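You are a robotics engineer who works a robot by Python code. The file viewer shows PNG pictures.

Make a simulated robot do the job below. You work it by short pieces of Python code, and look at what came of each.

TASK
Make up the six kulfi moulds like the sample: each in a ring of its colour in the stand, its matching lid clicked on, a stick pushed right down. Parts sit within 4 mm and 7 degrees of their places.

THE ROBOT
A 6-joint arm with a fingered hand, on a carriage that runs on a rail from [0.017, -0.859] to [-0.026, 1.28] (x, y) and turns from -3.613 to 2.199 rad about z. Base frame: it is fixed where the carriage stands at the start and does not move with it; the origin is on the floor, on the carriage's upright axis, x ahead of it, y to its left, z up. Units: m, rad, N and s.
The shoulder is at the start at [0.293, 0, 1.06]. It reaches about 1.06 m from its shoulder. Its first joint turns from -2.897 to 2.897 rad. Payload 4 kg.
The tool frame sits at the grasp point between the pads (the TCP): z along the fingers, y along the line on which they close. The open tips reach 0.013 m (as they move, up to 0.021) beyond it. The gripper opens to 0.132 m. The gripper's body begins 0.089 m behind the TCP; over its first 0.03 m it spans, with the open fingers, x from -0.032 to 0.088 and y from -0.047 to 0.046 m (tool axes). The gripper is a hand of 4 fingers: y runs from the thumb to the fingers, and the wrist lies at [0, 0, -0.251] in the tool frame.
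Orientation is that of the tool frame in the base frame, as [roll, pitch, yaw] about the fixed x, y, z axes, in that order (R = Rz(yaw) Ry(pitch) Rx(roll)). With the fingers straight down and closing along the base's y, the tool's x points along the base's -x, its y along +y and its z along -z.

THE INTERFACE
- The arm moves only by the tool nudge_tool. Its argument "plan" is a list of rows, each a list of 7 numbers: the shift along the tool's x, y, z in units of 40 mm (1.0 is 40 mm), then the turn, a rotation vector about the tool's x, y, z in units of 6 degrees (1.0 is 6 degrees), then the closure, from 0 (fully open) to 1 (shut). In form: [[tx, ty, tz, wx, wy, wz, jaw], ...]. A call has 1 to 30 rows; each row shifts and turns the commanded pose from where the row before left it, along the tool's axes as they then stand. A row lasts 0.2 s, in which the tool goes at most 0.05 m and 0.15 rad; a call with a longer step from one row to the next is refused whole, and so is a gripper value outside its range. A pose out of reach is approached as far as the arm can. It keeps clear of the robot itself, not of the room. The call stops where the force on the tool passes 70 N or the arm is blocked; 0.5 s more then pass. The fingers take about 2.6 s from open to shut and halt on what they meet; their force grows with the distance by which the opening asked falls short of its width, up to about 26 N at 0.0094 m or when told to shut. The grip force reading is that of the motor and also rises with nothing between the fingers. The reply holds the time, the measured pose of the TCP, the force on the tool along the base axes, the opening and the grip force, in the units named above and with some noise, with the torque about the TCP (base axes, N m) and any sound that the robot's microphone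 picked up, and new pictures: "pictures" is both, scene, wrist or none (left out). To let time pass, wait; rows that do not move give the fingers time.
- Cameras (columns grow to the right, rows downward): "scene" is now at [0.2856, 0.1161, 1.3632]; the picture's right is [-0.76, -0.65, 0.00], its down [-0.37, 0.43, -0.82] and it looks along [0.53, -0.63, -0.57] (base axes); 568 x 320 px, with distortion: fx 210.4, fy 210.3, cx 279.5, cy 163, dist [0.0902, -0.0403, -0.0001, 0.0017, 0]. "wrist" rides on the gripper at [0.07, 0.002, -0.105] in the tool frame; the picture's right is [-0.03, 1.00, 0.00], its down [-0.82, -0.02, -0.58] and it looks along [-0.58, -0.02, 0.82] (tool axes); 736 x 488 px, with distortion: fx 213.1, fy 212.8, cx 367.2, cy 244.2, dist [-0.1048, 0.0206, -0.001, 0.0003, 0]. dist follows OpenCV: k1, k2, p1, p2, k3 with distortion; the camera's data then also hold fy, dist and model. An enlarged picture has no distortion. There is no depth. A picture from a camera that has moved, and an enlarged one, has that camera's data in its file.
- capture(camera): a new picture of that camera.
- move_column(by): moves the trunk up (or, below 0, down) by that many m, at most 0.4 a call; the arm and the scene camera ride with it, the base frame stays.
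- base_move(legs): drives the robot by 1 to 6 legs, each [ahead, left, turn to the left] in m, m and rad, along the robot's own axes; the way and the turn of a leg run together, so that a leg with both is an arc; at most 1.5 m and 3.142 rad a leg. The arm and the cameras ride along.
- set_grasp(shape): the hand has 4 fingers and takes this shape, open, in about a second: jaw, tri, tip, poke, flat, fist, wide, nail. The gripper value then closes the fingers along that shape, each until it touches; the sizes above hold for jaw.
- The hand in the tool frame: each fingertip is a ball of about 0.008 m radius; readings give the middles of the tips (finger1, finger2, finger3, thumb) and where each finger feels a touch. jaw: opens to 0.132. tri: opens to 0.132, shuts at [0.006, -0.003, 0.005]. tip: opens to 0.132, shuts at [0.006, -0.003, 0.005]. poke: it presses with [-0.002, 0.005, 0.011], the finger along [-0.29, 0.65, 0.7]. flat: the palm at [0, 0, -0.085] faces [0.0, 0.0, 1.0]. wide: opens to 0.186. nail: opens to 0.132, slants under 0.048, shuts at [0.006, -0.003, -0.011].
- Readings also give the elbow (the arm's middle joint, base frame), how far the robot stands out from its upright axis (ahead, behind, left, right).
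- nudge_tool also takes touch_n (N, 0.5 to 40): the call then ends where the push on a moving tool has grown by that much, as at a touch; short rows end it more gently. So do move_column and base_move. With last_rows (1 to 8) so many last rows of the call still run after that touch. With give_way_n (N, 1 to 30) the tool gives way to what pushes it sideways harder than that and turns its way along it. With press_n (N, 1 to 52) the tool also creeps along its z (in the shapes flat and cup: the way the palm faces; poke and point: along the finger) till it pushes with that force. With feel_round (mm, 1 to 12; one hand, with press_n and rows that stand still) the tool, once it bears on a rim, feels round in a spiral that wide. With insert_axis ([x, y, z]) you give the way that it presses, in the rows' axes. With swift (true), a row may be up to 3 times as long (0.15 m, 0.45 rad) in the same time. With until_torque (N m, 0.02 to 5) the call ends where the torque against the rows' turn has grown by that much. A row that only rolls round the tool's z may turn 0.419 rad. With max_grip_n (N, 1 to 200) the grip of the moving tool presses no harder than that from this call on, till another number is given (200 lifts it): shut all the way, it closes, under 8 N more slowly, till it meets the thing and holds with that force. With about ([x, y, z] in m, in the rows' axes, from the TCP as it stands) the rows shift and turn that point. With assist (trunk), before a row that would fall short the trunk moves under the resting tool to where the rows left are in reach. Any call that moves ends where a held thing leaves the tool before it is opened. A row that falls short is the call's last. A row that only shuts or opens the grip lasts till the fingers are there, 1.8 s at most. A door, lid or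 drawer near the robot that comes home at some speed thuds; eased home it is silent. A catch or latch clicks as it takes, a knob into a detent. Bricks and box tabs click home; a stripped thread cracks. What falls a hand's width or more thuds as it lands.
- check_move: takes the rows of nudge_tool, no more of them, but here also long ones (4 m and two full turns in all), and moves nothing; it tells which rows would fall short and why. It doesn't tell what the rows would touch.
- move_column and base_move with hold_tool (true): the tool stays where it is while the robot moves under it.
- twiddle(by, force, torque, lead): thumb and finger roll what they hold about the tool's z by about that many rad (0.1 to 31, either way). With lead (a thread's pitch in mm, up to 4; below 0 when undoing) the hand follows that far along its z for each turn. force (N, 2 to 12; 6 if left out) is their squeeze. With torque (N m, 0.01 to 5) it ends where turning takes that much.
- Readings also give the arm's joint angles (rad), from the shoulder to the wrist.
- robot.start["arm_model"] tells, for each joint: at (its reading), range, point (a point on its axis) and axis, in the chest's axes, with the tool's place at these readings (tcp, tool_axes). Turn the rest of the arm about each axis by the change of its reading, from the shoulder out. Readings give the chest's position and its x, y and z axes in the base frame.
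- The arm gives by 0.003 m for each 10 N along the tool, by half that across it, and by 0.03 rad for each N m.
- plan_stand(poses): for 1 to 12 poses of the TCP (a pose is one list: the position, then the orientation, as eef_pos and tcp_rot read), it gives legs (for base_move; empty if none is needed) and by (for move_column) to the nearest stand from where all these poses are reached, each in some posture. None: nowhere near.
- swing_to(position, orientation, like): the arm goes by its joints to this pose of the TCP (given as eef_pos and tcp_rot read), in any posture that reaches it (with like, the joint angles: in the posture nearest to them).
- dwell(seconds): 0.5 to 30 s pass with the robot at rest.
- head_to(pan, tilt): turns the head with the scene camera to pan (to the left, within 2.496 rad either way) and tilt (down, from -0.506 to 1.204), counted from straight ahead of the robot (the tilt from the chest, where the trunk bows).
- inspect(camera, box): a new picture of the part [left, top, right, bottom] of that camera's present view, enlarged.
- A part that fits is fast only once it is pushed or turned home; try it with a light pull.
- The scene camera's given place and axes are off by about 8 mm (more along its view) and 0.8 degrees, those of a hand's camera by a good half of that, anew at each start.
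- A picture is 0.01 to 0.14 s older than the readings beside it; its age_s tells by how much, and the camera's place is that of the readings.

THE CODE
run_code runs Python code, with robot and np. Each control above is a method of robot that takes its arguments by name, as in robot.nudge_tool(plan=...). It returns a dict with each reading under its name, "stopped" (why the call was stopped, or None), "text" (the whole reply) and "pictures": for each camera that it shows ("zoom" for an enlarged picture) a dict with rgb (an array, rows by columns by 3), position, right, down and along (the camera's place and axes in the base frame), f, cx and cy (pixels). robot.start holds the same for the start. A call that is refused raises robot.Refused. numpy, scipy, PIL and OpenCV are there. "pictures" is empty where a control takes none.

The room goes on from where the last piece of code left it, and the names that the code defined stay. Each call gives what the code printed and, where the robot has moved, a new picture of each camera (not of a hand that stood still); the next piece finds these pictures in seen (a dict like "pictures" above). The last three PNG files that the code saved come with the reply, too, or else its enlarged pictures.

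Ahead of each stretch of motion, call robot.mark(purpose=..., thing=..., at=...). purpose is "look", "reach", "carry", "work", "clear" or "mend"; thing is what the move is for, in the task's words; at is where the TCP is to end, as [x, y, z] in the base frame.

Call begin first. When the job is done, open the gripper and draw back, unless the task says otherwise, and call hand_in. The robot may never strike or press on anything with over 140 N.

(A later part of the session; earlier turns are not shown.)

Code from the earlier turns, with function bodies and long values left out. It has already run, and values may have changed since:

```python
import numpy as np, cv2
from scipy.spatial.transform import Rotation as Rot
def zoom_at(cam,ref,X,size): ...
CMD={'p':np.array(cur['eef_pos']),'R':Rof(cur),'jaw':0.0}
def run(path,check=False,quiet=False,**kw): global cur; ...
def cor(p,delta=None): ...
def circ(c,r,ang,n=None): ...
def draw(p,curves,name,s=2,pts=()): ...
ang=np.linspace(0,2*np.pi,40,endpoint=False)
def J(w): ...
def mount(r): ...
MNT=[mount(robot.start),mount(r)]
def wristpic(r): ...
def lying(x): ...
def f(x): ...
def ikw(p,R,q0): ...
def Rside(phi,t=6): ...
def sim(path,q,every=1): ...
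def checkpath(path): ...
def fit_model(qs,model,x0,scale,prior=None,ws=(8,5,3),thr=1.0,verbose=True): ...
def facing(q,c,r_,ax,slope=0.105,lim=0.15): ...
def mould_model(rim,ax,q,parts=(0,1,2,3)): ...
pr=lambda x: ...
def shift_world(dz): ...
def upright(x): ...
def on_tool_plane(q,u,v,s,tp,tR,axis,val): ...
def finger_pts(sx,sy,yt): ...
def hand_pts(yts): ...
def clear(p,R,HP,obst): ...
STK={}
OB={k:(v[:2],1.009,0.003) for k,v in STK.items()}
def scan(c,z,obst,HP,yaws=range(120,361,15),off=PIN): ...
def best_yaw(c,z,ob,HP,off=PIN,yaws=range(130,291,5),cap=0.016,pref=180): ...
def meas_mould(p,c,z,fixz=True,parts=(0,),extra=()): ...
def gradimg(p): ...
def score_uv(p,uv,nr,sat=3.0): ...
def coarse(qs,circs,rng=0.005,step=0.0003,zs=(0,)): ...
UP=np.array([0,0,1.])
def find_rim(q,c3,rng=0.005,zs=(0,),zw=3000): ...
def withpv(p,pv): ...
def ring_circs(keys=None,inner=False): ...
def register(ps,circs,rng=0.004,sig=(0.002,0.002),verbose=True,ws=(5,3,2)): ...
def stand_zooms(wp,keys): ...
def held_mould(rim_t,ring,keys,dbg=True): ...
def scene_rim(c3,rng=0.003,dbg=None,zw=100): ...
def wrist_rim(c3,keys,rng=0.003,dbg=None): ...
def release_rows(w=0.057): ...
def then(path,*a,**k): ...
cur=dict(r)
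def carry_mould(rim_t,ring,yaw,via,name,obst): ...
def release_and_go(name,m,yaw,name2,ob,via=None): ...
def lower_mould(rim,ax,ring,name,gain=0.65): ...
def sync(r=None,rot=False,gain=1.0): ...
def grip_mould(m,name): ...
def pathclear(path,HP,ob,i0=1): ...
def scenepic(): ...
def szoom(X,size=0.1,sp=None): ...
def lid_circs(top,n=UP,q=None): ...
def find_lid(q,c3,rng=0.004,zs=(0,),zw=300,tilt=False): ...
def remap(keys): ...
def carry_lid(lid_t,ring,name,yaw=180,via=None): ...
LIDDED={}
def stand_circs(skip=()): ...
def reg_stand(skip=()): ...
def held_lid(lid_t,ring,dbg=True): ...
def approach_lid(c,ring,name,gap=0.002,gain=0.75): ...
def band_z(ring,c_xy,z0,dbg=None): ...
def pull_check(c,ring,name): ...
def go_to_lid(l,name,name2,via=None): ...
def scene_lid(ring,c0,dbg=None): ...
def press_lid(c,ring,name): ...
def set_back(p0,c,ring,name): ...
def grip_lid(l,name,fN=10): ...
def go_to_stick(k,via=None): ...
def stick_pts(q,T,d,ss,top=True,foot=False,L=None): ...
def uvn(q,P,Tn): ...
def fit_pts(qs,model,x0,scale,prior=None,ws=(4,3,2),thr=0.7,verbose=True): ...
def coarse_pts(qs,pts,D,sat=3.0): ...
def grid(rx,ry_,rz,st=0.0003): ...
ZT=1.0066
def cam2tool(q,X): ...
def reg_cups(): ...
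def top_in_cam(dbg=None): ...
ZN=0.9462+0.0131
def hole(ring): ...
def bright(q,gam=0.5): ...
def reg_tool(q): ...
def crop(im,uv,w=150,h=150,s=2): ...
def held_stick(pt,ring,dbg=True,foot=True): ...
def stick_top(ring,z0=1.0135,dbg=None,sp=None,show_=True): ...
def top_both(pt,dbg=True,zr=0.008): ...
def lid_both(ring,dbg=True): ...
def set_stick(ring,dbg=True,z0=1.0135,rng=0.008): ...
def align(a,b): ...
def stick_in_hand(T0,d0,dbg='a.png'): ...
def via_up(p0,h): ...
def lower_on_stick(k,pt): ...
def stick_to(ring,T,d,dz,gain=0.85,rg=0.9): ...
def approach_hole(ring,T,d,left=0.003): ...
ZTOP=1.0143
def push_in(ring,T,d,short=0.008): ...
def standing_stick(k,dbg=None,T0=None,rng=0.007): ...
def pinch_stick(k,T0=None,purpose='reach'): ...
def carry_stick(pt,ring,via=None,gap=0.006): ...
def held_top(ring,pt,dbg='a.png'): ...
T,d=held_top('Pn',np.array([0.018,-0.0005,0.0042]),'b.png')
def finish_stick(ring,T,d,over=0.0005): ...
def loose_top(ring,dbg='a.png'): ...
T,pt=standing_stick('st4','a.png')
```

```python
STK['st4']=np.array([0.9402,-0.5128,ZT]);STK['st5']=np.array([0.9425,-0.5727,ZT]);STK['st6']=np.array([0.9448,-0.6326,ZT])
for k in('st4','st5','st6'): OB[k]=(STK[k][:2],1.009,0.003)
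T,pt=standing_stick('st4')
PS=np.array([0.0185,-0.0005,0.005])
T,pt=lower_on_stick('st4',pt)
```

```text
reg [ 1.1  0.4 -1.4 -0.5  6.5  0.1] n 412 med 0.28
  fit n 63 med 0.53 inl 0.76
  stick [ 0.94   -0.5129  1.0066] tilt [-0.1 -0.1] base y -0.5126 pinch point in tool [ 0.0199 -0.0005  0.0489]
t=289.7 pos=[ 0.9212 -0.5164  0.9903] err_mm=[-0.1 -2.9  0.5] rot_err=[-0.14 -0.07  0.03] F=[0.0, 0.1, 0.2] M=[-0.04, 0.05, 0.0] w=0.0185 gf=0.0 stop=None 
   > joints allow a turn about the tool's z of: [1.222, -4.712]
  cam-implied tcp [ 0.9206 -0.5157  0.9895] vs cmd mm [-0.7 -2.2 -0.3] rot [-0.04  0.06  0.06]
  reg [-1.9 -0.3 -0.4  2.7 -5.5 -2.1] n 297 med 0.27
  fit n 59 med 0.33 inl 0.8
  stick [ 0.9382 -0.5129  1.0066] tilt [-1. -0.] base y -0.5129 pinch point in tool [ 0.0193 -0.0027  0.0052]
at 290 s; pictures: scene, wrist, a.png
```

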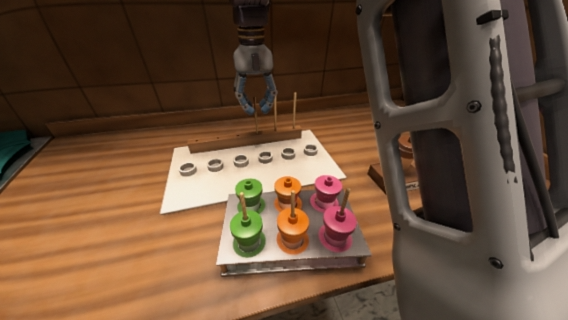

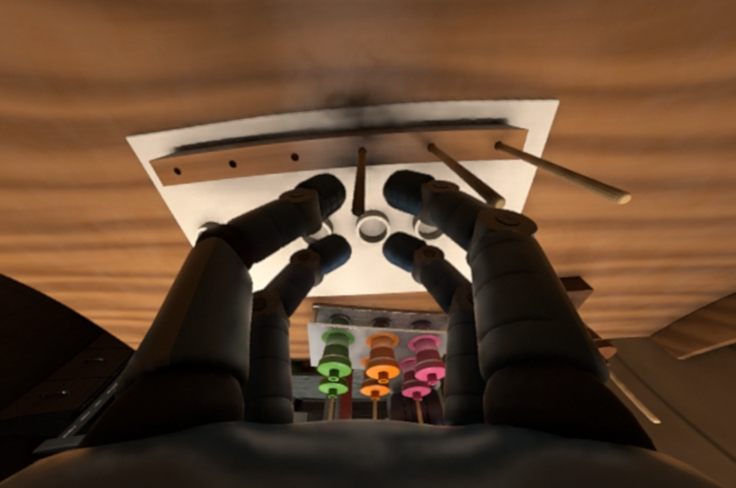

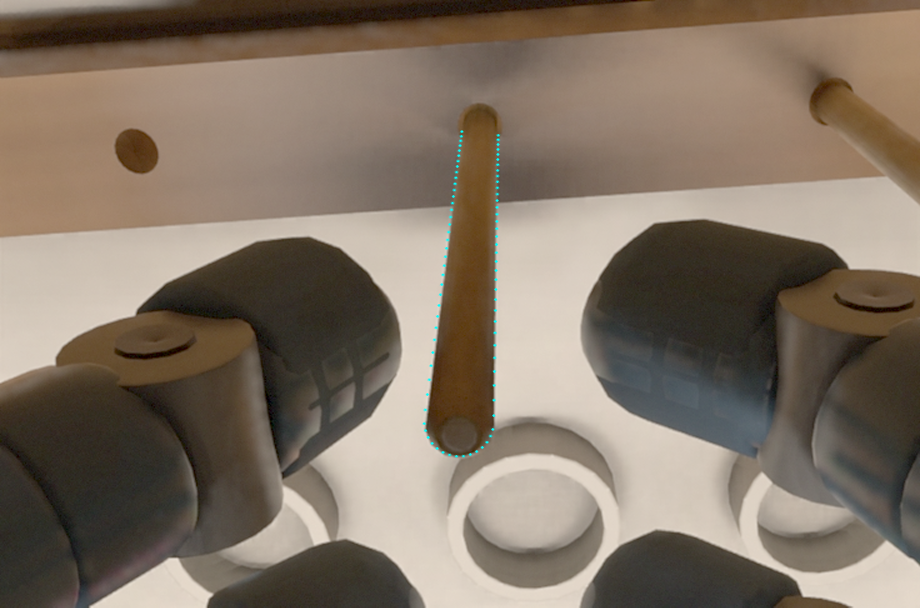

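```python
def centre_on(k,pt,gain=0.85):
    g=CMD['p'].copy();R=CMD['R'];e=R@(pt-PS)*[gain,gain,0];tgt=g+e;print('  shift',np.round(e*1000,1))
    robot.mark(purpose='reach',thing='stick',at=list(tgt))
    r=run([(g+e*0.6,R,J(0.015)),(tgt,R,J(0.0135))],pictures='both');MNT.append(mount(r));sync(r,rot=True)
    return standing_stick(k,'a.png')
T,pt=centre_on('st4',np.array([0.0189,-0.0027,0.0052]))
```

```text
shift [ 0.3  1.9 -0. ]
t=290.6 pos=[ 0.9211 -0.512   0.989 ] err_mm=[ 0.2  1.9 -0.5] rot_err=[-0.12 -0.09  0.02] F=[0.5, 0.6, 0.1] M=[-0.01, -0.02, -0.03] w=0.0122 gf=0.1 stop=None 
   > joints allow a turn about the tool's z of: [1.222, -4.712]
  cam-implied tcp [ 0.9207 -0.512   0.9885] vs cmd mm [-0.2  1.9 -0.9] rot [0.02 0.01 0.06]
  reg [-2.3 -1.  -0.4  3.  -7.1 -3.2] n 227 med 0.28
  fit n 66 med 0.55 inl 0.82
  stick [ 0.9381 -0.5133  1.0066] tilt [-1.1 -0.2] base y -0.5129 pinch point in tool [0.0193 0.0007 0.0042]
at 291 s; pictures: scene, wrist, a.png
```

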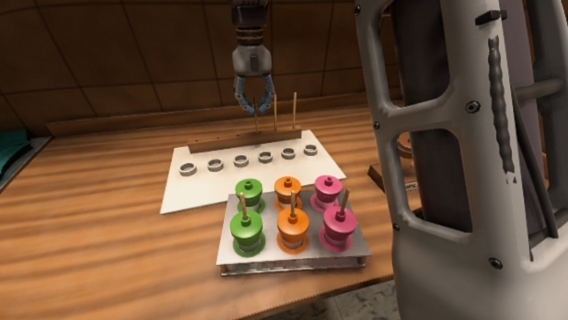

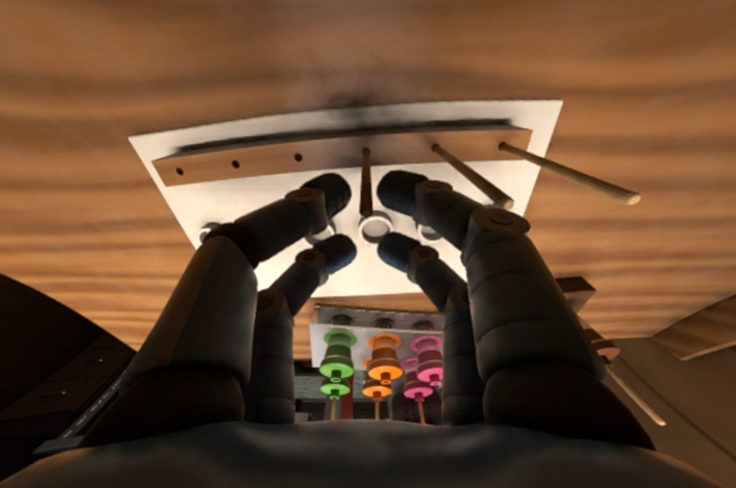

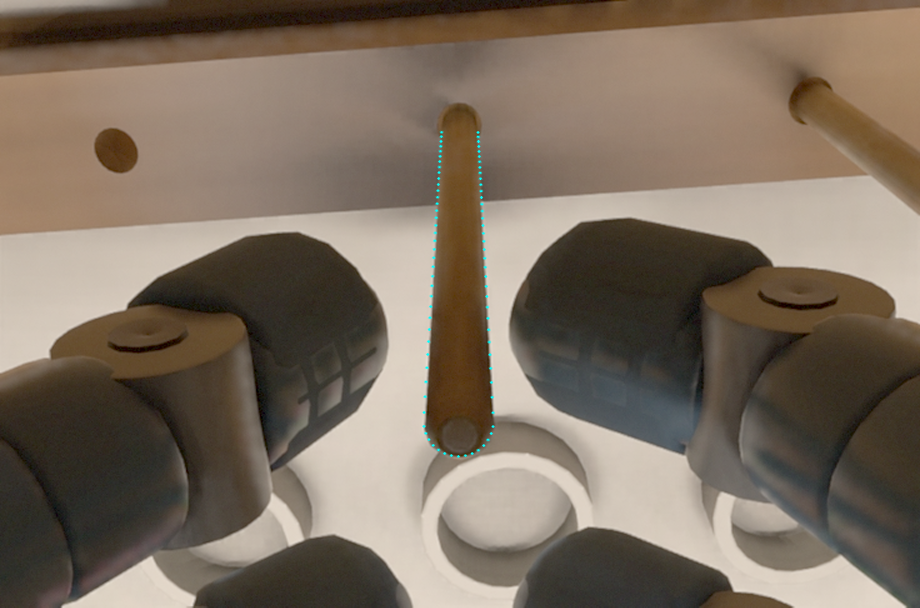

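```python
T,pt=pinch_stick('st4')
```

```text
t=292.0 pos=[ 0.9211 -0.512   0.9891] err_mm=[ 0.4 -0.   0.6] rot_err=[-0.01 -0.09  0.  ] F=[-0.5, -0.2, 0.3] M=[-0.01, -0.03, 0.02] w=0.0056 gf=3.9 stop=None 
   > mean force: [-0.06, -0.24, -0.07]
   > touch: [[0.019, 0.0032, 0.0041], -, -, [0.0186, -0.0025, 0.0057]]
   > joints allow a turn about the tool's z of: [1.222, -4.712]
  cam-implied tcp [ 0.9206 -0.512   0.9886] vs cmd mm [-0.1  0.   0.1] rot [0.02 0.   0.05]
[[0.0175, 0.0095, 0.004], [-0.0185, 0.0061, 0.0033], [-0.0178, -0.0066, 0.0032], [0.0191, -0.0095, 0.0051]]
  reg [-0.9  0.2 -1.3  0.1 -1.1 -0.4] n 192 med 0.32
  fit n 64 med 0.81 inl 0.58
  stick [ 0.9394 -0.5113  1.0066] tilt [-0.4  0.7] base y -0.5128 pinch point in tool [ 0.0198 -0.0001  0.0036]
at 292 s; pictures: scene, wrist, a.png
```

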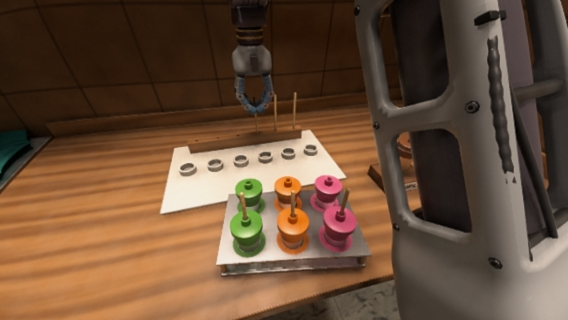

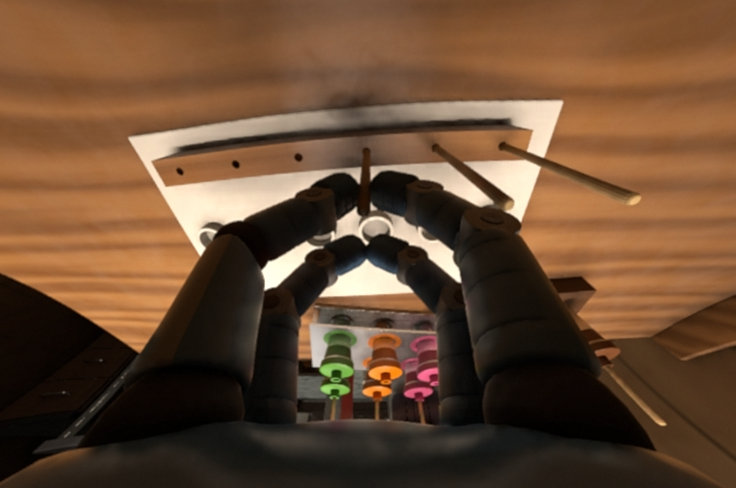

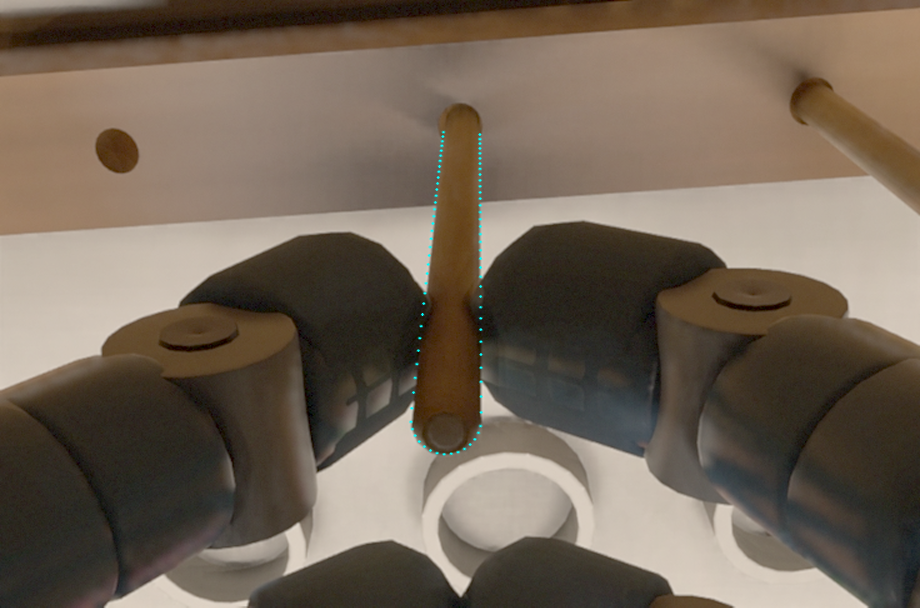

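```python
del OB['st4']
pt=np.array([0.0192,-0.0002,0.004])
carry_stick(pt,'Gf')
T,d,pt=held_stick(pt,'Gf')
```

```text
rows 17 clearance (np.float64(0.006299913348660316), 'Gf nub')
t=295.9 pos=[ 0.63   -0.4574  1.0981] err_mm=[1.2 0.4 2.3] rot_err=[-0.02  0.17 -0.11] F=[0.3, -0.3, -0.2] M=[0.04, -0.03, 0.0] w=0.0055 gf=3.7 stop=None 
   > touch: [[0.0188, 0.0027, 0.0045], -, -, [0.0188, -0.0032, 0.0049]]
   > joints allow a turn about the tool's z of: [0.873, -5.061]
  cam-implied tcp [ 0.6294 -0.4579  1.0968] vs cmd mm [ 0.6 -0.1  1. ] rot [ 0.02  0.13 -0.04]
  reg [ 1.3 -0.7 -1.4  1.5  9.3 -1.5] n 815 med 0.26
  fit n 153 med 0.37 inl 0.76
  top [ 0.6494 -0.4577  1.1148] tilt [0.67 1.33] foot-hole mm [-0.4 -3.6  6.1] axis at hole mm [-0.4 -3.7] pinch in tool [ 0.0194 -0.0001  0.0039]
at 296 s; pictures: scene, wrist, a.png
```

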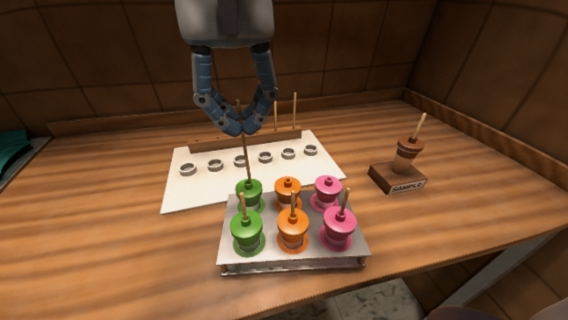

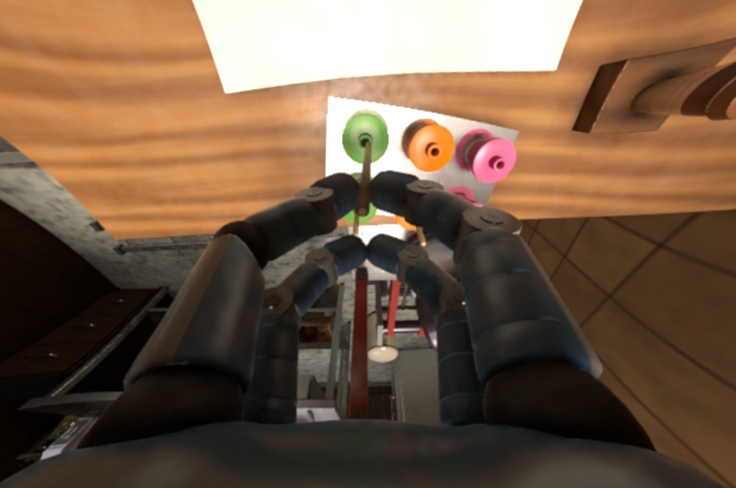

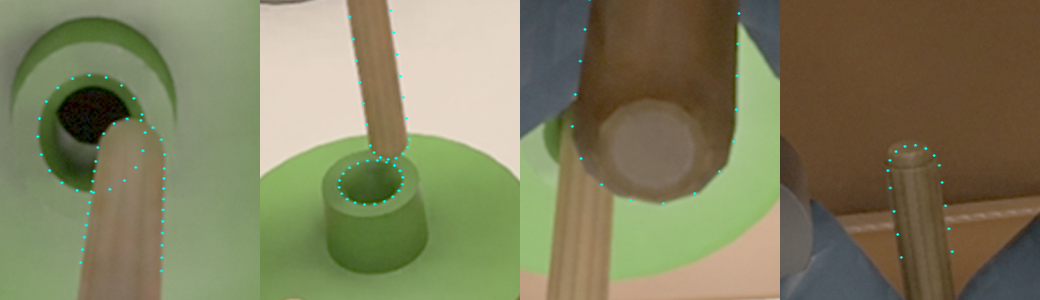

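```python
T,d,pt=approach_hole('Gf',T,d,left=0.003)
```

```text
t=296.8 pos=[ 0.6291 -0.4588  1.0943] err_mm=[ 0.8 -1.2  0.8] rot_err=[-0.02  0.05  0.01] F=[0.5, -0.2, -0.5] M=[0.02, 0.0, -0.02] w=0.0055 gf=3.6 stop=None 
   > touch: [[0.0188, 0.0032, 0.0048], -, -, [0.0193, -0.0029, 0.005]]
   > joints allow a turn about the tool's z of: [0.873, -5.061]
  cam-implied tcp [ 0.6286 -0.4569  1.0921] vs cmd mm [ 0.3  0.7 -1.5] rot [-0.06  0.16  0.09]
  reg [ 0.8 -1.4 -0.2  2.3  7.  -2.9] n 829 med 0.25
  fit n 147 med 0.38 inl 0.88
  top [ 0.6482 -0.4577  1.1116] tilt [0.02 0.2 ] foot-hole mm [ 0.2 -0.6  2.8] axis at hole mm [ 0.2 -0.6] pinch in tool [ 0.0195 -0.0001  0.0037]
at 297 s; pictures: scene, wrist, a.png
```

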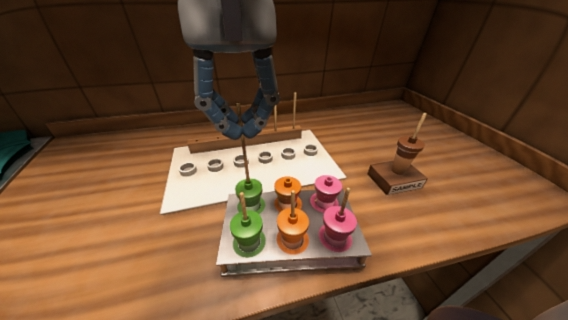

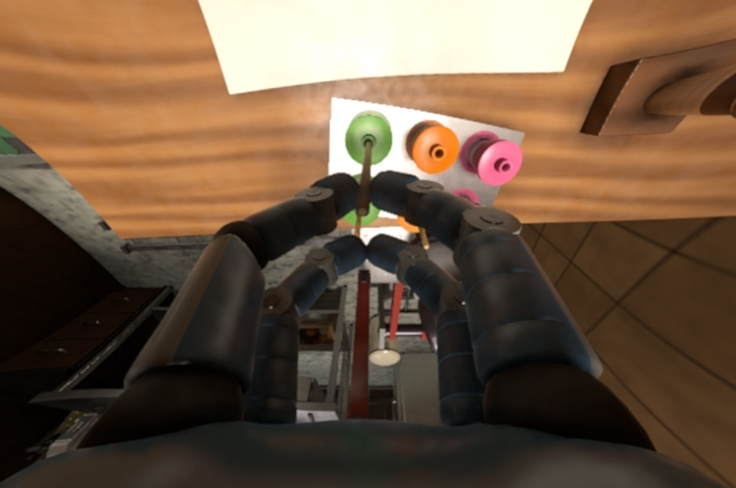

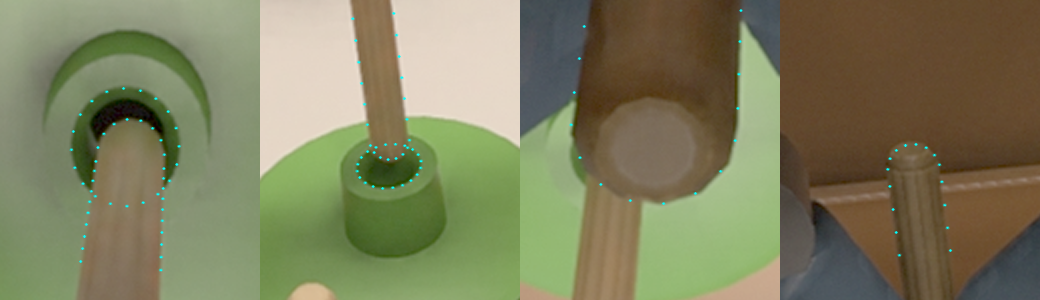

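```python
def low_clear(ring):
    p=np.r_[hole(ring)[:2],0.994]-CMD['R']@np.array([0.0185,0,0]);c=clear(p,CMD['R'],hand_pts([[0.023,0.019]]*4),OB);print('  clearance at the bottom',c);assert c[0]>0.008
low_clear('Gf')
T,d,pt2=push_in('Gf',T,d)
T2,d2=held_top('Gf',pt,'b.png')
```

```text
clearance at the bottom (np.float64(0.02266245715669238), 'Gf nub')
t=300.9 pos=[ 0.628  -0.457   1.0043] err_mm=[-0.4 -0.2  1.5] rot_err=[ 0.28  0.08 -0.  ] F=[0.3, -0.4, -0.2] M=[0.0, 0.02, 0.0] w=0.0045 gf=3.7 stop=None 
   > touch: [[0.0187, 0.0029, 0.005], -, -, [0.0187, -0.0027, 0.0037]]
   > joints allow a turn about the tool's z of: [0.873, -5.061]
  cam-implied tcp [ 0.6277 -0.4576  1.0042] vs cmd mm [-0.7 -0.8  1.4] rot [0.31 0.03 0.06]
  reg [ 0.3  0.1 -2.5 -0.1  7.8 -2.6] n 678 med 0.28
  fit n 101 med 0.4 inl 0.82
  top [ 0.6469 -0.4576  1.0218] tilt [ 3.36 -0.88] | vs lid centre mm: top [-1.1 -0. ] collar [-4.8  0.9] foot [-9.9  2.2] | pinch pt in tool [ 0.0183 -0.      0.0033]
  reg [ 0.2  0.1 -2.5 -0.1  7.7 -2.5] n 679 med 0.31
  fit n 46 med 0.42 inl 0.85
  top [ 0.6465 -0.4576  1.0214] vs lid mm [-1.4 -0. ] y tilt -0.54 top in tool [ 0.0193 -0.0004 -0.0193]
at 301 s; pictures: scene, wrist, a.png, b.png
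```

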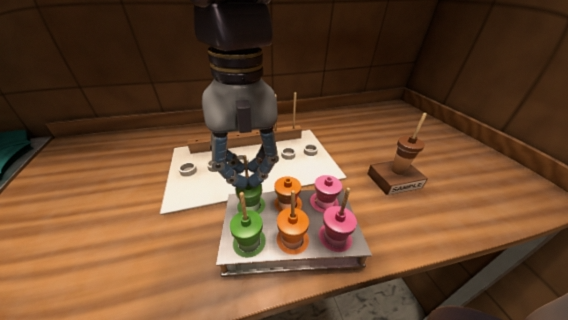

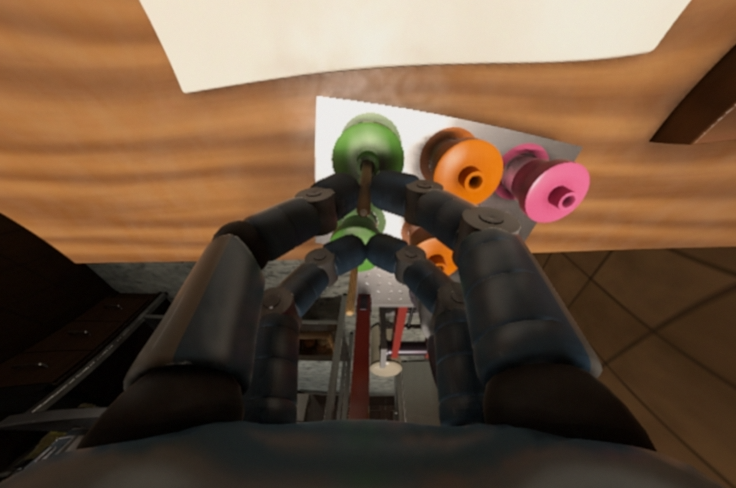

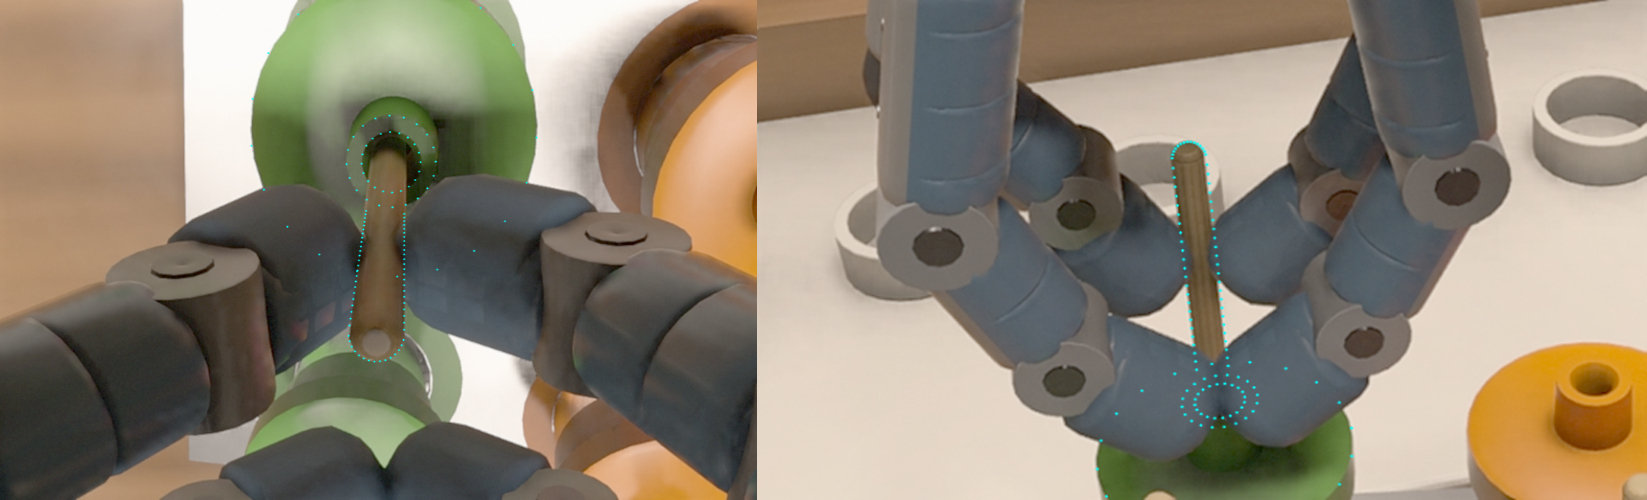

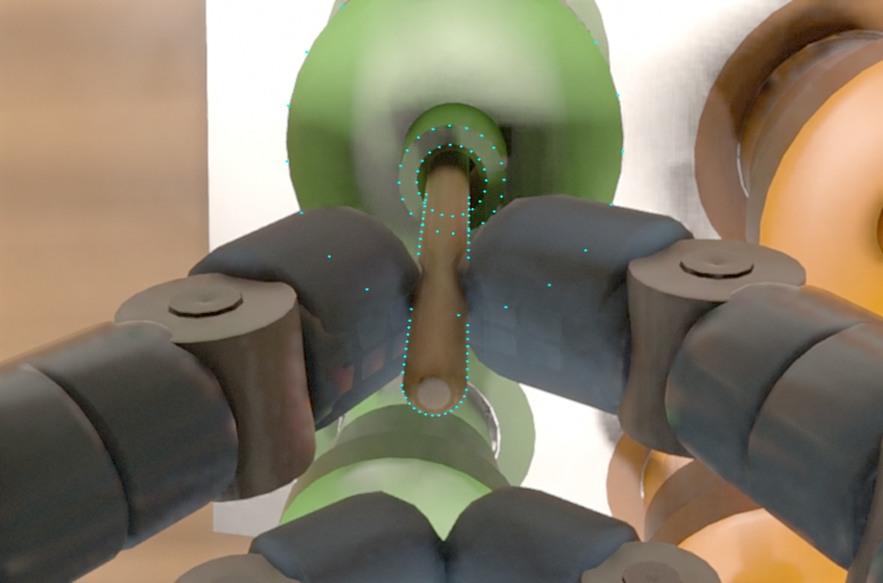

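```python
finish_stick('Gf',(T+T2)/2,d2)
_=set_stick('Gf',z0=ZTOP)
```

```text
shift mm [ 1.1 -0.2 -7.8]
t=303.3 pos=[ 0.6288 -0.4575  0.9972] err_mm=[-0.   0.3  0.8] rot_err=[0.2  0.13 0.03] F=[0.0, 0.3, 0.9] M=[-0.01, 0.04, 0.02] w=0.0216 gf=0.0 stop=None 
   > mean force: [-0.07, 0.05, -0.2]
   > joints allow a turn about the tool's z of: [0.873, -5.061]
  cam-implied tcp [ 0.6277 -0.4565  0.9957] vs cmd mm [-1.1  1.4 -0.6] rot [ 0.13  0.11 -0.04]
  reg [ 0.8 -0.9 -1.4 -0.8  8.  -1.4] n 782 med 0.34
  fit n 113 med 0.28 inl 0.91
  top [ 0.6489 -0.4577  1.014 ] tilt [ 3.91 -0.91] | vs lid centre mm: top [ 0.9 -0.1] collar [-2.8  0.7] foot [-9.2  2.3] | pinch pt in tool [0.0196 0.     0.0037]
at 303 s; pictures: scene, wrist, a.png
```

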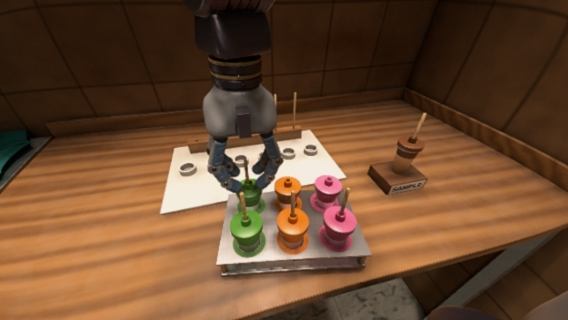

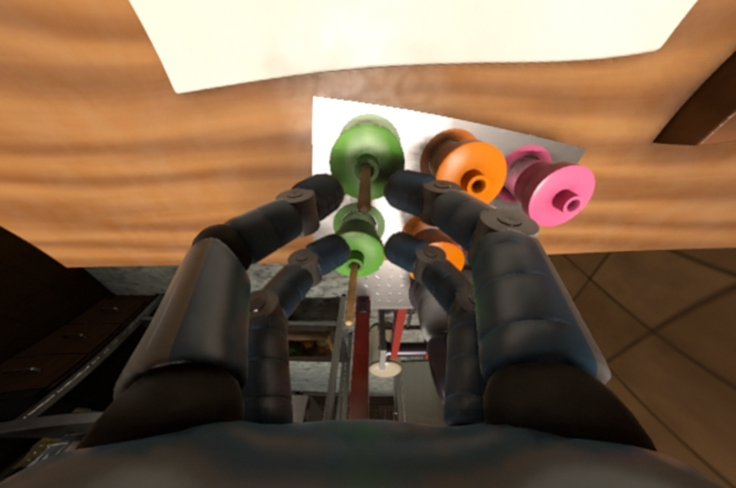

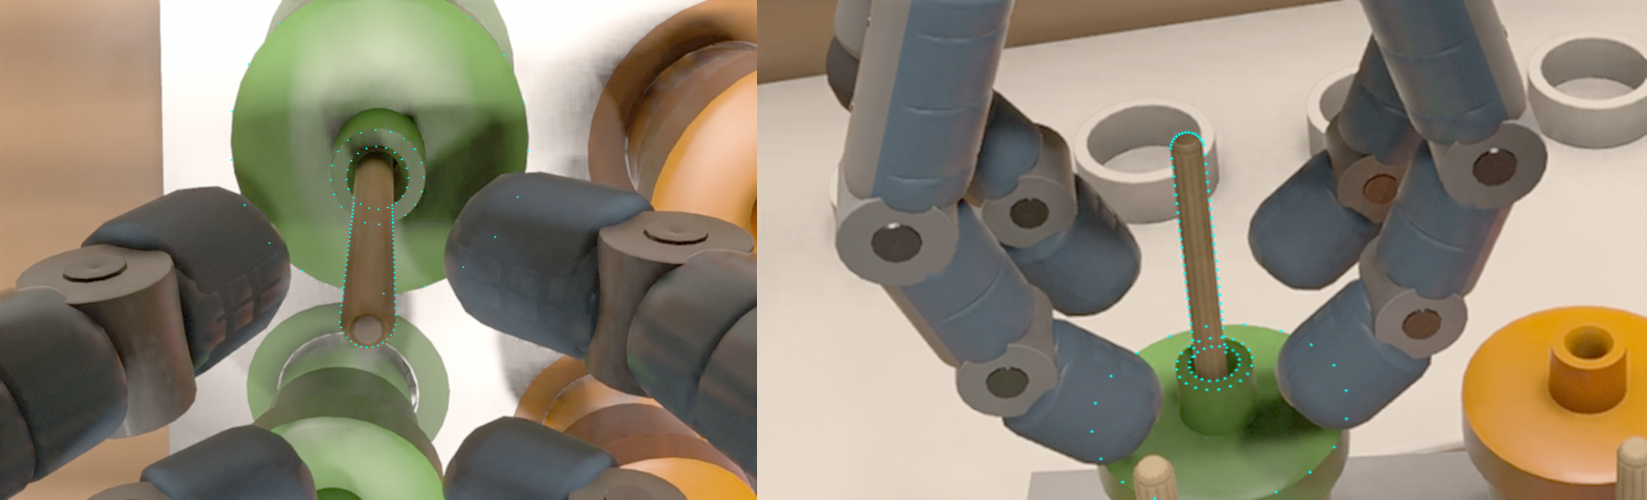

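```python
go_to_stick('st5',via_up)
T,pt=standing_stick('st5','a.png')
```

```text
rows 12 (np.float64(0.0126610854831191), 'Gf stick')
t=306.1 pos=[ 0.9246 -0.5732  1.0303] err_mm=[ 0.6 -0.  -0.7] rot_err=[-0.15 -0.    0.06] F=[-0.6, -0.4, -0.1] M=[0.01, -0.03, -0.05] w=0.0226 gf=0.0 stop=None 
   > joints allow a turn about the tool's z of: [1.222, -4.538]
  cam-implied tcp [ 0.9233 -0.5752  1.03  ] vs cmd mm [-0.7 -2.  -1. ] rot [-0.07  0.02  0.08]
  reg [ 0.2  0.8 -0.8 -0.5  0.4 -1.7] n 504 med 0.35
  fit n 64 med 0.36 inl 0.95
  stick [ 0.9409 -0.5726  1.0066] tilt [-0.8  0. ] base y -0.5727 pinch point in tool [ 0.0178 -0.0018  0.0456]
at 306 s; pictures: scene, wrist, a.png
```

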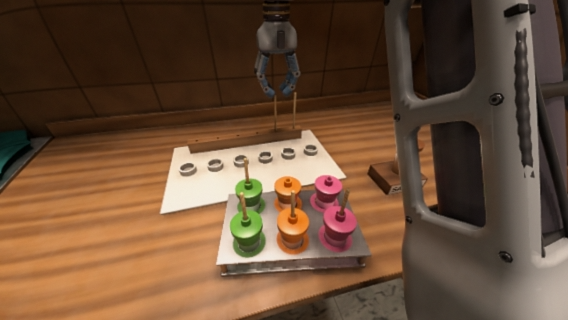

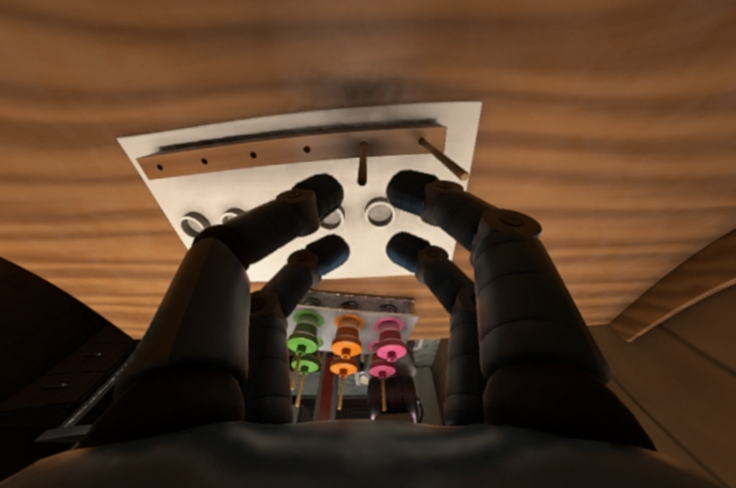

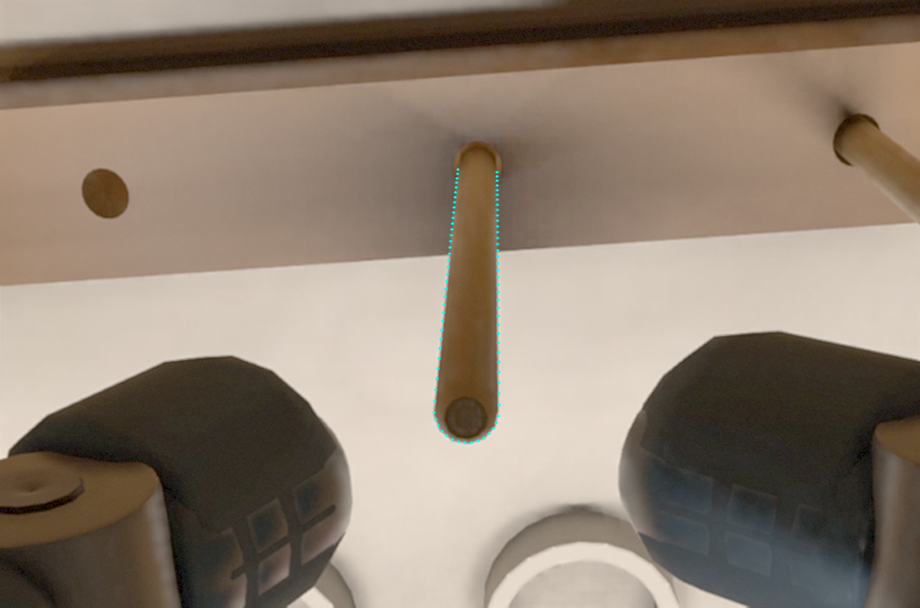

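```python
STK['st5'][0]=0.9412;STK['st6'][0]=0.9435
T,pt=lower_on_stick('st5',pt-[0.0003,-0.0004,0])
```

```text
t=307.4 pos=[ 0.9243 -0.5729  0.9898] err_mm=[2.  1.6 0.4] rot_err=[-0.13 -0.    0.04] F=[-0.4, 0.5, 0.2] M=[-0.01, -0.03, 0.0] w=0.0177 gf=0.0 stop=None 
   > joints allow a turn about the tool's z of: [1.222, -4.538]
  cam-implied tcp [ 0.9246 -0.5724  0.9904] vs cmd mm [2.2 2.1 1. ] rot [-0.04  0.02 -0.04]
  reg [ 0.4 -2.4 -2.3  7.   4.4 -2.8] n 265 med 0.29
  fit n 74 med 0.52 inl 0.96
  stick [ 0.9418 -0.574   1.0066] tilt [ 0.3 -0.5] base y -0.573 pinch point in tool [ 0.0172 -0.0002  0.0047]
at 307 s; pictures: scene, wrist, a.png
```

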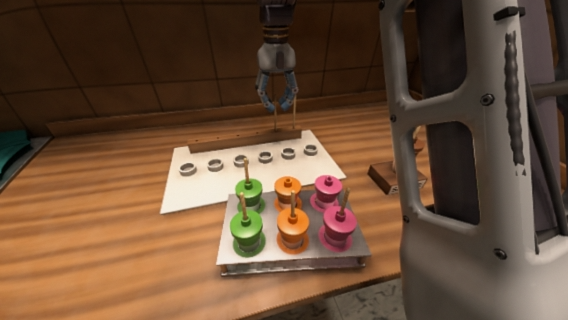

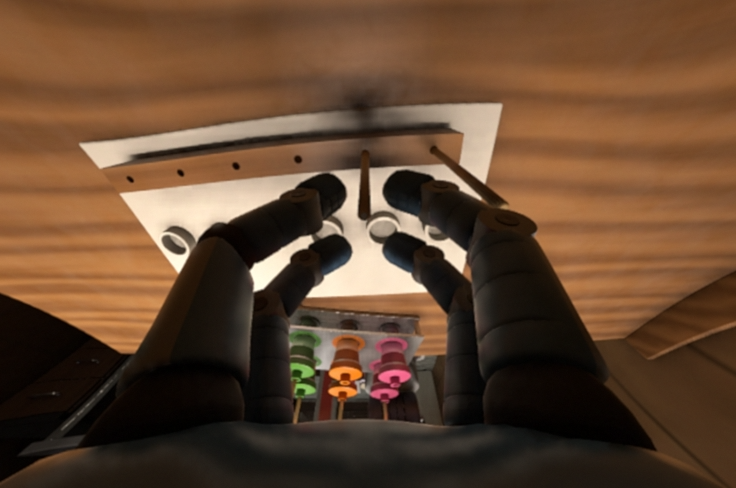

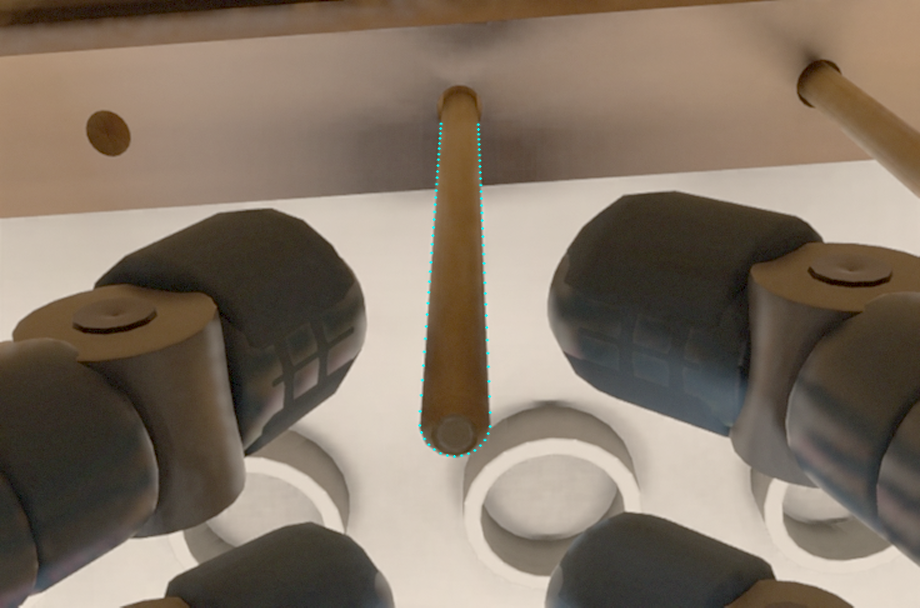

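```python
T,pt=pinch_stick('st5')
```

```text
t=309.2 pos=[ 0.9243 -0.5729  0.9899] err_mm=[-0.3 -0.5 -0.5] rot_err=[-0.12 -0.01  0.05] F=[0.5, 0.4, -0.4] M=[0.01, 0.01, -0.01] w=0.0087 gf=3.0 stop=None 
   > mean force: [-0.1, -0.09, -0.01]
   > touch: [[0.0176, 0.0019, 0.0042], -, -, [0.0175, -0.0042, 0.0034]]
   > joints allow a turn about the tool's z of: [1.222, -4.538]
  cam-implied tcp [ 0.9246 -0.5723  0.9905] vs cmd mm [0.  0.1 0.1] rot [-0.03 -0.   -0.02]
[[0.018, 0.0094, 0.0039], [-0.0178, 0.0079, 0.004], [-0.0186, -0.0085, 0.003], [0.0184, -0.0099, 0.0042]]
  reg [ 2.4 -0.7 -3.6  0.5 14.3 -0.8] n 211 med 0.25
  fit n 66 med 0.5 inl 0.86
  stick [ 0.9428 -0.572   1.0066] tilt [0.8 0.2] base y -0.5724 pinch point in tool [ 0.017  -0.0009  0.0039]
at 309 s; pictures: scene, wrist, a.png
```

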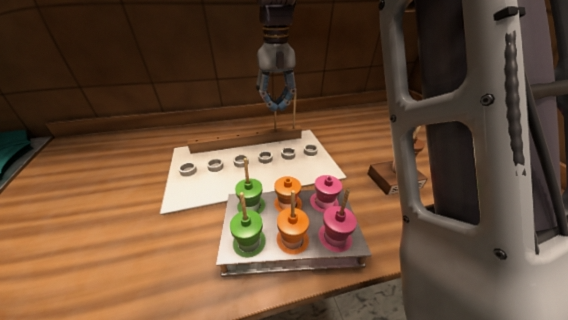

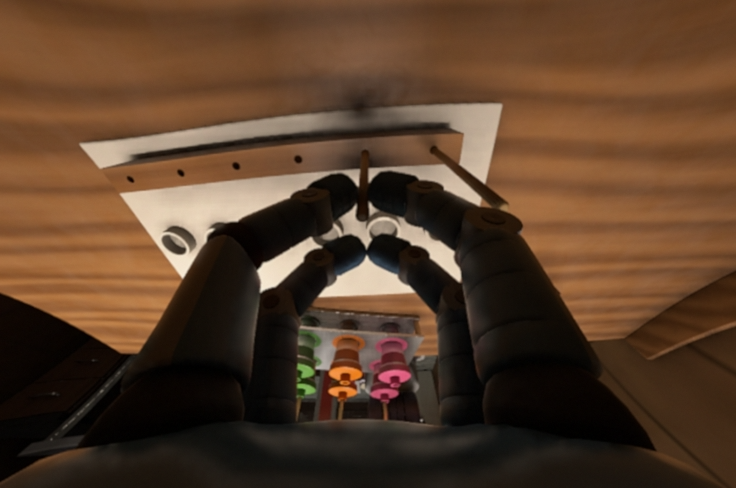

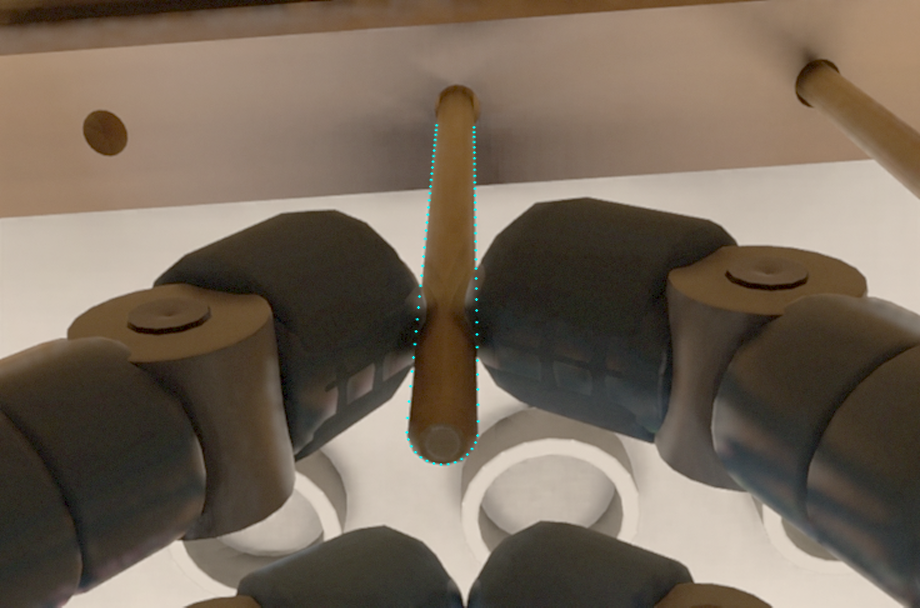

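```python
del OB['st5']
pt=np.array([0.0168,-0.0008,0.0044])
carry_stick(pt,'Of')
T,d,pt=held_stick(pt,'Of')
```

```text
rows 17 clearance (np.float64(0.006299943967104207), 'Of nub')
t=313.1 pos=[ 0.6196 -0.5336  1.097 ] err_mm=[-0.6 -1.9  0.8] rot_err=[-0.03 -0.    0.06] F=[0.5, -0.5, -0.2] M=[-0.01, -0.01, 0.03] w=0.0087 gf=3.1 stop=None 
   > touch: [[0.0171, 0.0014, 0.0037], -, -, [0.0173, -0.0042, 0.0038]]
   > joints allow a turn about the tool's z of: [1.047, -4.887]
  cam-implied tcp [ 0.6182 -0.5329  1.095 ] vs cmd mm [-2.  -1.2 -1.2] rot [-0.13 -0.08  0.04]
  reg [ 0.8 -1.6 -1.2  3.   6.5 -1.2] n 828 med 0.29
  fit n 151 med 0.4 inl 0.85
  top [ 0.6351 -0.5331  1.1126] tilt [-0.2   0.19] foot-hole mm [-1.4 -2.7  3.8] axis at hole mm [-1.4 -2.7] pinch in tool [ 0.0167 -0.0009  0.0045]
at 313 s; pictures: scene, wrist, a.png
```

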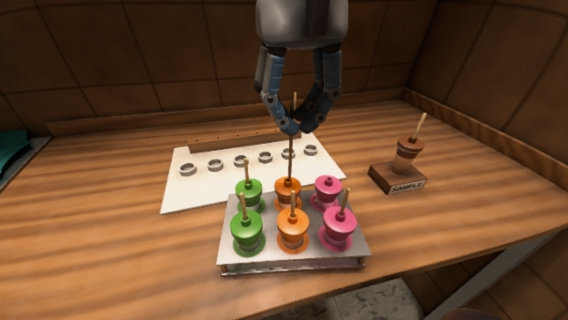

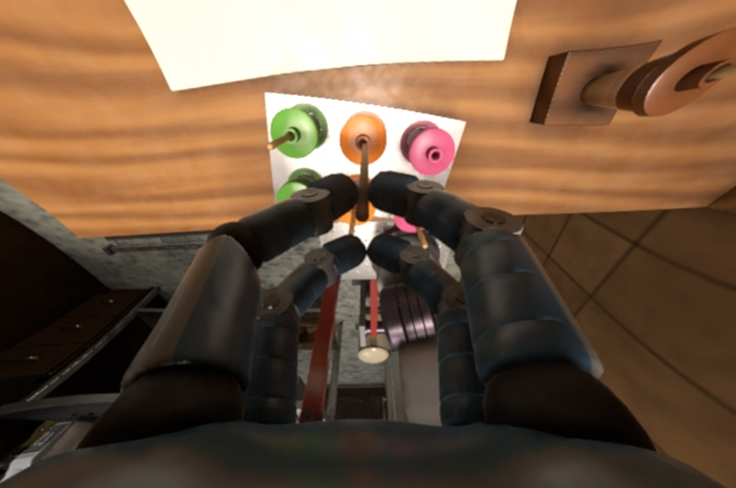

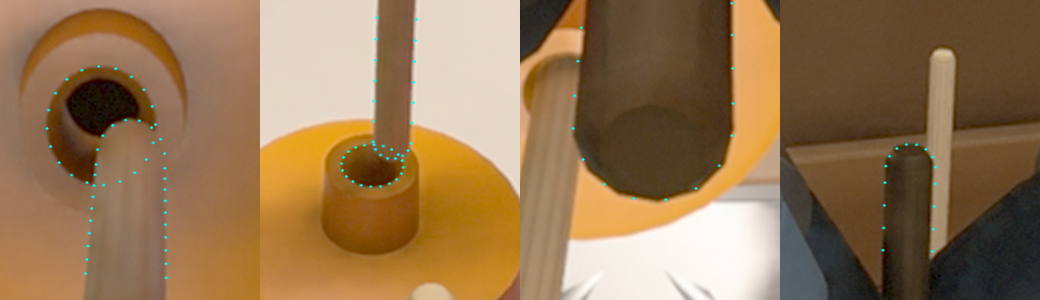

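```python
T,d,pt=approach_hole('Of',T,d,left=0.003)
```

```text
t=314.2 pos=[ 0.6206 -0.5307  1.095 ] err_mm=[0.7 0.3 0.8] rot_err=[ 0.41  0.24 -0.07] F=[0.4, -0.5, 0.4] M=[-0.02, -0.01, -0.01] w=0.0087 gf=2.9 stop=None 
   > touch: [[0.0172, 0.0017, 0.0039], -, -, [0.017, -0.0038, 0.0042]]
   > joints allow a turn about the tool's z of: [1.047, -4.887]
  cam-implied tcp [ 0.6191 -0.5308  1.094 ] vs cmd mm [-0.8  0.2 -0.2] rot [0.29 0.16 0.03]
  reg [ 2.  -1.6 -1.4  4.   7.8 -2.3] n 827 med 0.29
  fit n 153 med 0.36 inl 0.89
  top [ 0.637  -0.531   1.1113] tilt [ 0.18 -0.44] foot-hole mm [-0.5  1.   2.5] axis at hole mm [-0.5  1. ] pinch in tool [ 0.0167 -0.001   0.0045]
at 314 s; pictures: scene, wrist, a.png
```

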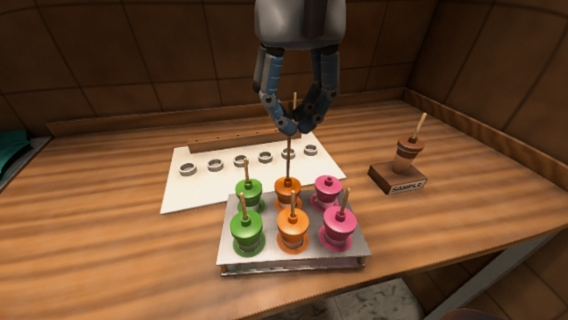

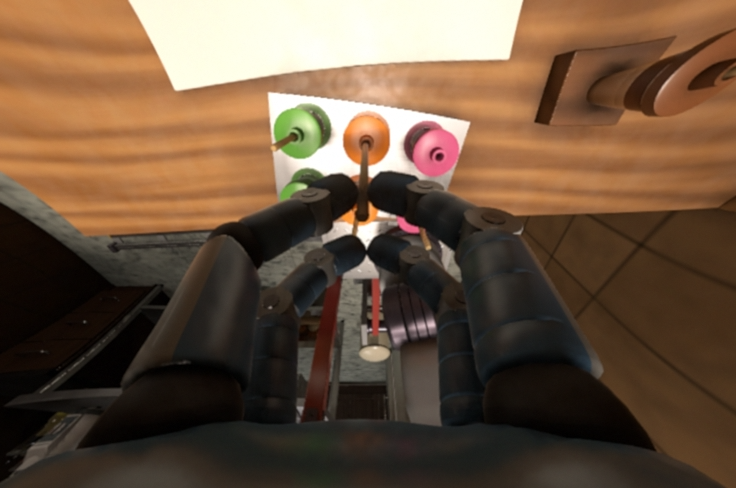

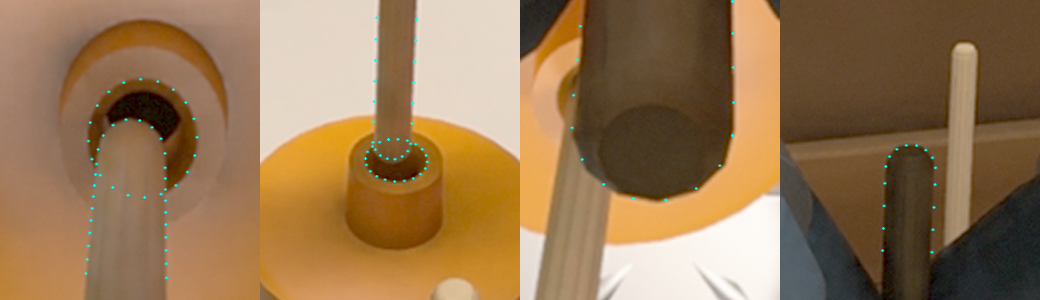

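```python
low_clear('Of')
T,d,pt2=push_in('Of',T,d)
T2,d2=held_top('Of',pt,'b.png')
print('far green:');_=set_stick('Gf',dbg=False,z0=ZTOP)
```

```text
clearance at the bottom (np.float64(0.01435944081161945), 'Gf stick')
t=318.5 pos=[ 0.6211 -0.5305  1.0069] err_mm=[1.9 0.3 1.9] rot_err=[ 0.03 -0.03 -0.08] F=[0.2, 0.3, 0.6] M=[-0.02, 0.01, 0.01] w=0.0087 gf=2.3 stop=None 
   > touch: [[0.0169, 0.0014, 0.0037], -, -, [0.0172, -0.0038, 0.0044]]
   > joints allow a turn about the tool's z of: [1.047, -4.887]
  cam-implied tcp [ 0.6218 -0.5321  1.0058] vs cmd mm [ 2.6 -1.3  0.8] rot [0.03 0.07 0.05]
  reg [-0.4 -0.2 -1.7  2.5  5.7 -1. ] n 656 med 0.3
  fit n 104 med 0.47 inl 0.76
  top [ 0.6377 -0.5309  1.0229] tilt [ 2.16 -0.05] | vs lid centre mm: top [ 0.7 -0. ] collar [-1.7  0. ] foot [-4.9  0.1] | pinch pt in tool [ 0.016  -0.001   0.0045]
  reg [-0.4 -0.1 -1.7  2.4  5.6 -1. ] n 643 med 0.29
  fit n 45 med 0.49 inl 0.98
  top [ 0.6375 -0.5309  1.0228] vs lid mm [0.5 0. ] y tilt 0.24 top in tool [ 0.0165 -0.001  -0.0185]
far green:
  reg [-0.4 -0.1 -1.7  2.4  5.5 -1. ] n 642 med 0.3
  fit n 121 med 0.38 inl 0.94
  top [ 0.6484 -0.4576  1.0143] tilt [ 0.39 -0.82] | vs lid centre mm: top [ 0.4 -0. ] collar [0.  0.8] foot [-0.6  2.1] | pinch pt in tool [ 0.0275 -0.0746  0.013 ]
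at 318 s; pictures: scene, wrist, a.png, b.png
```

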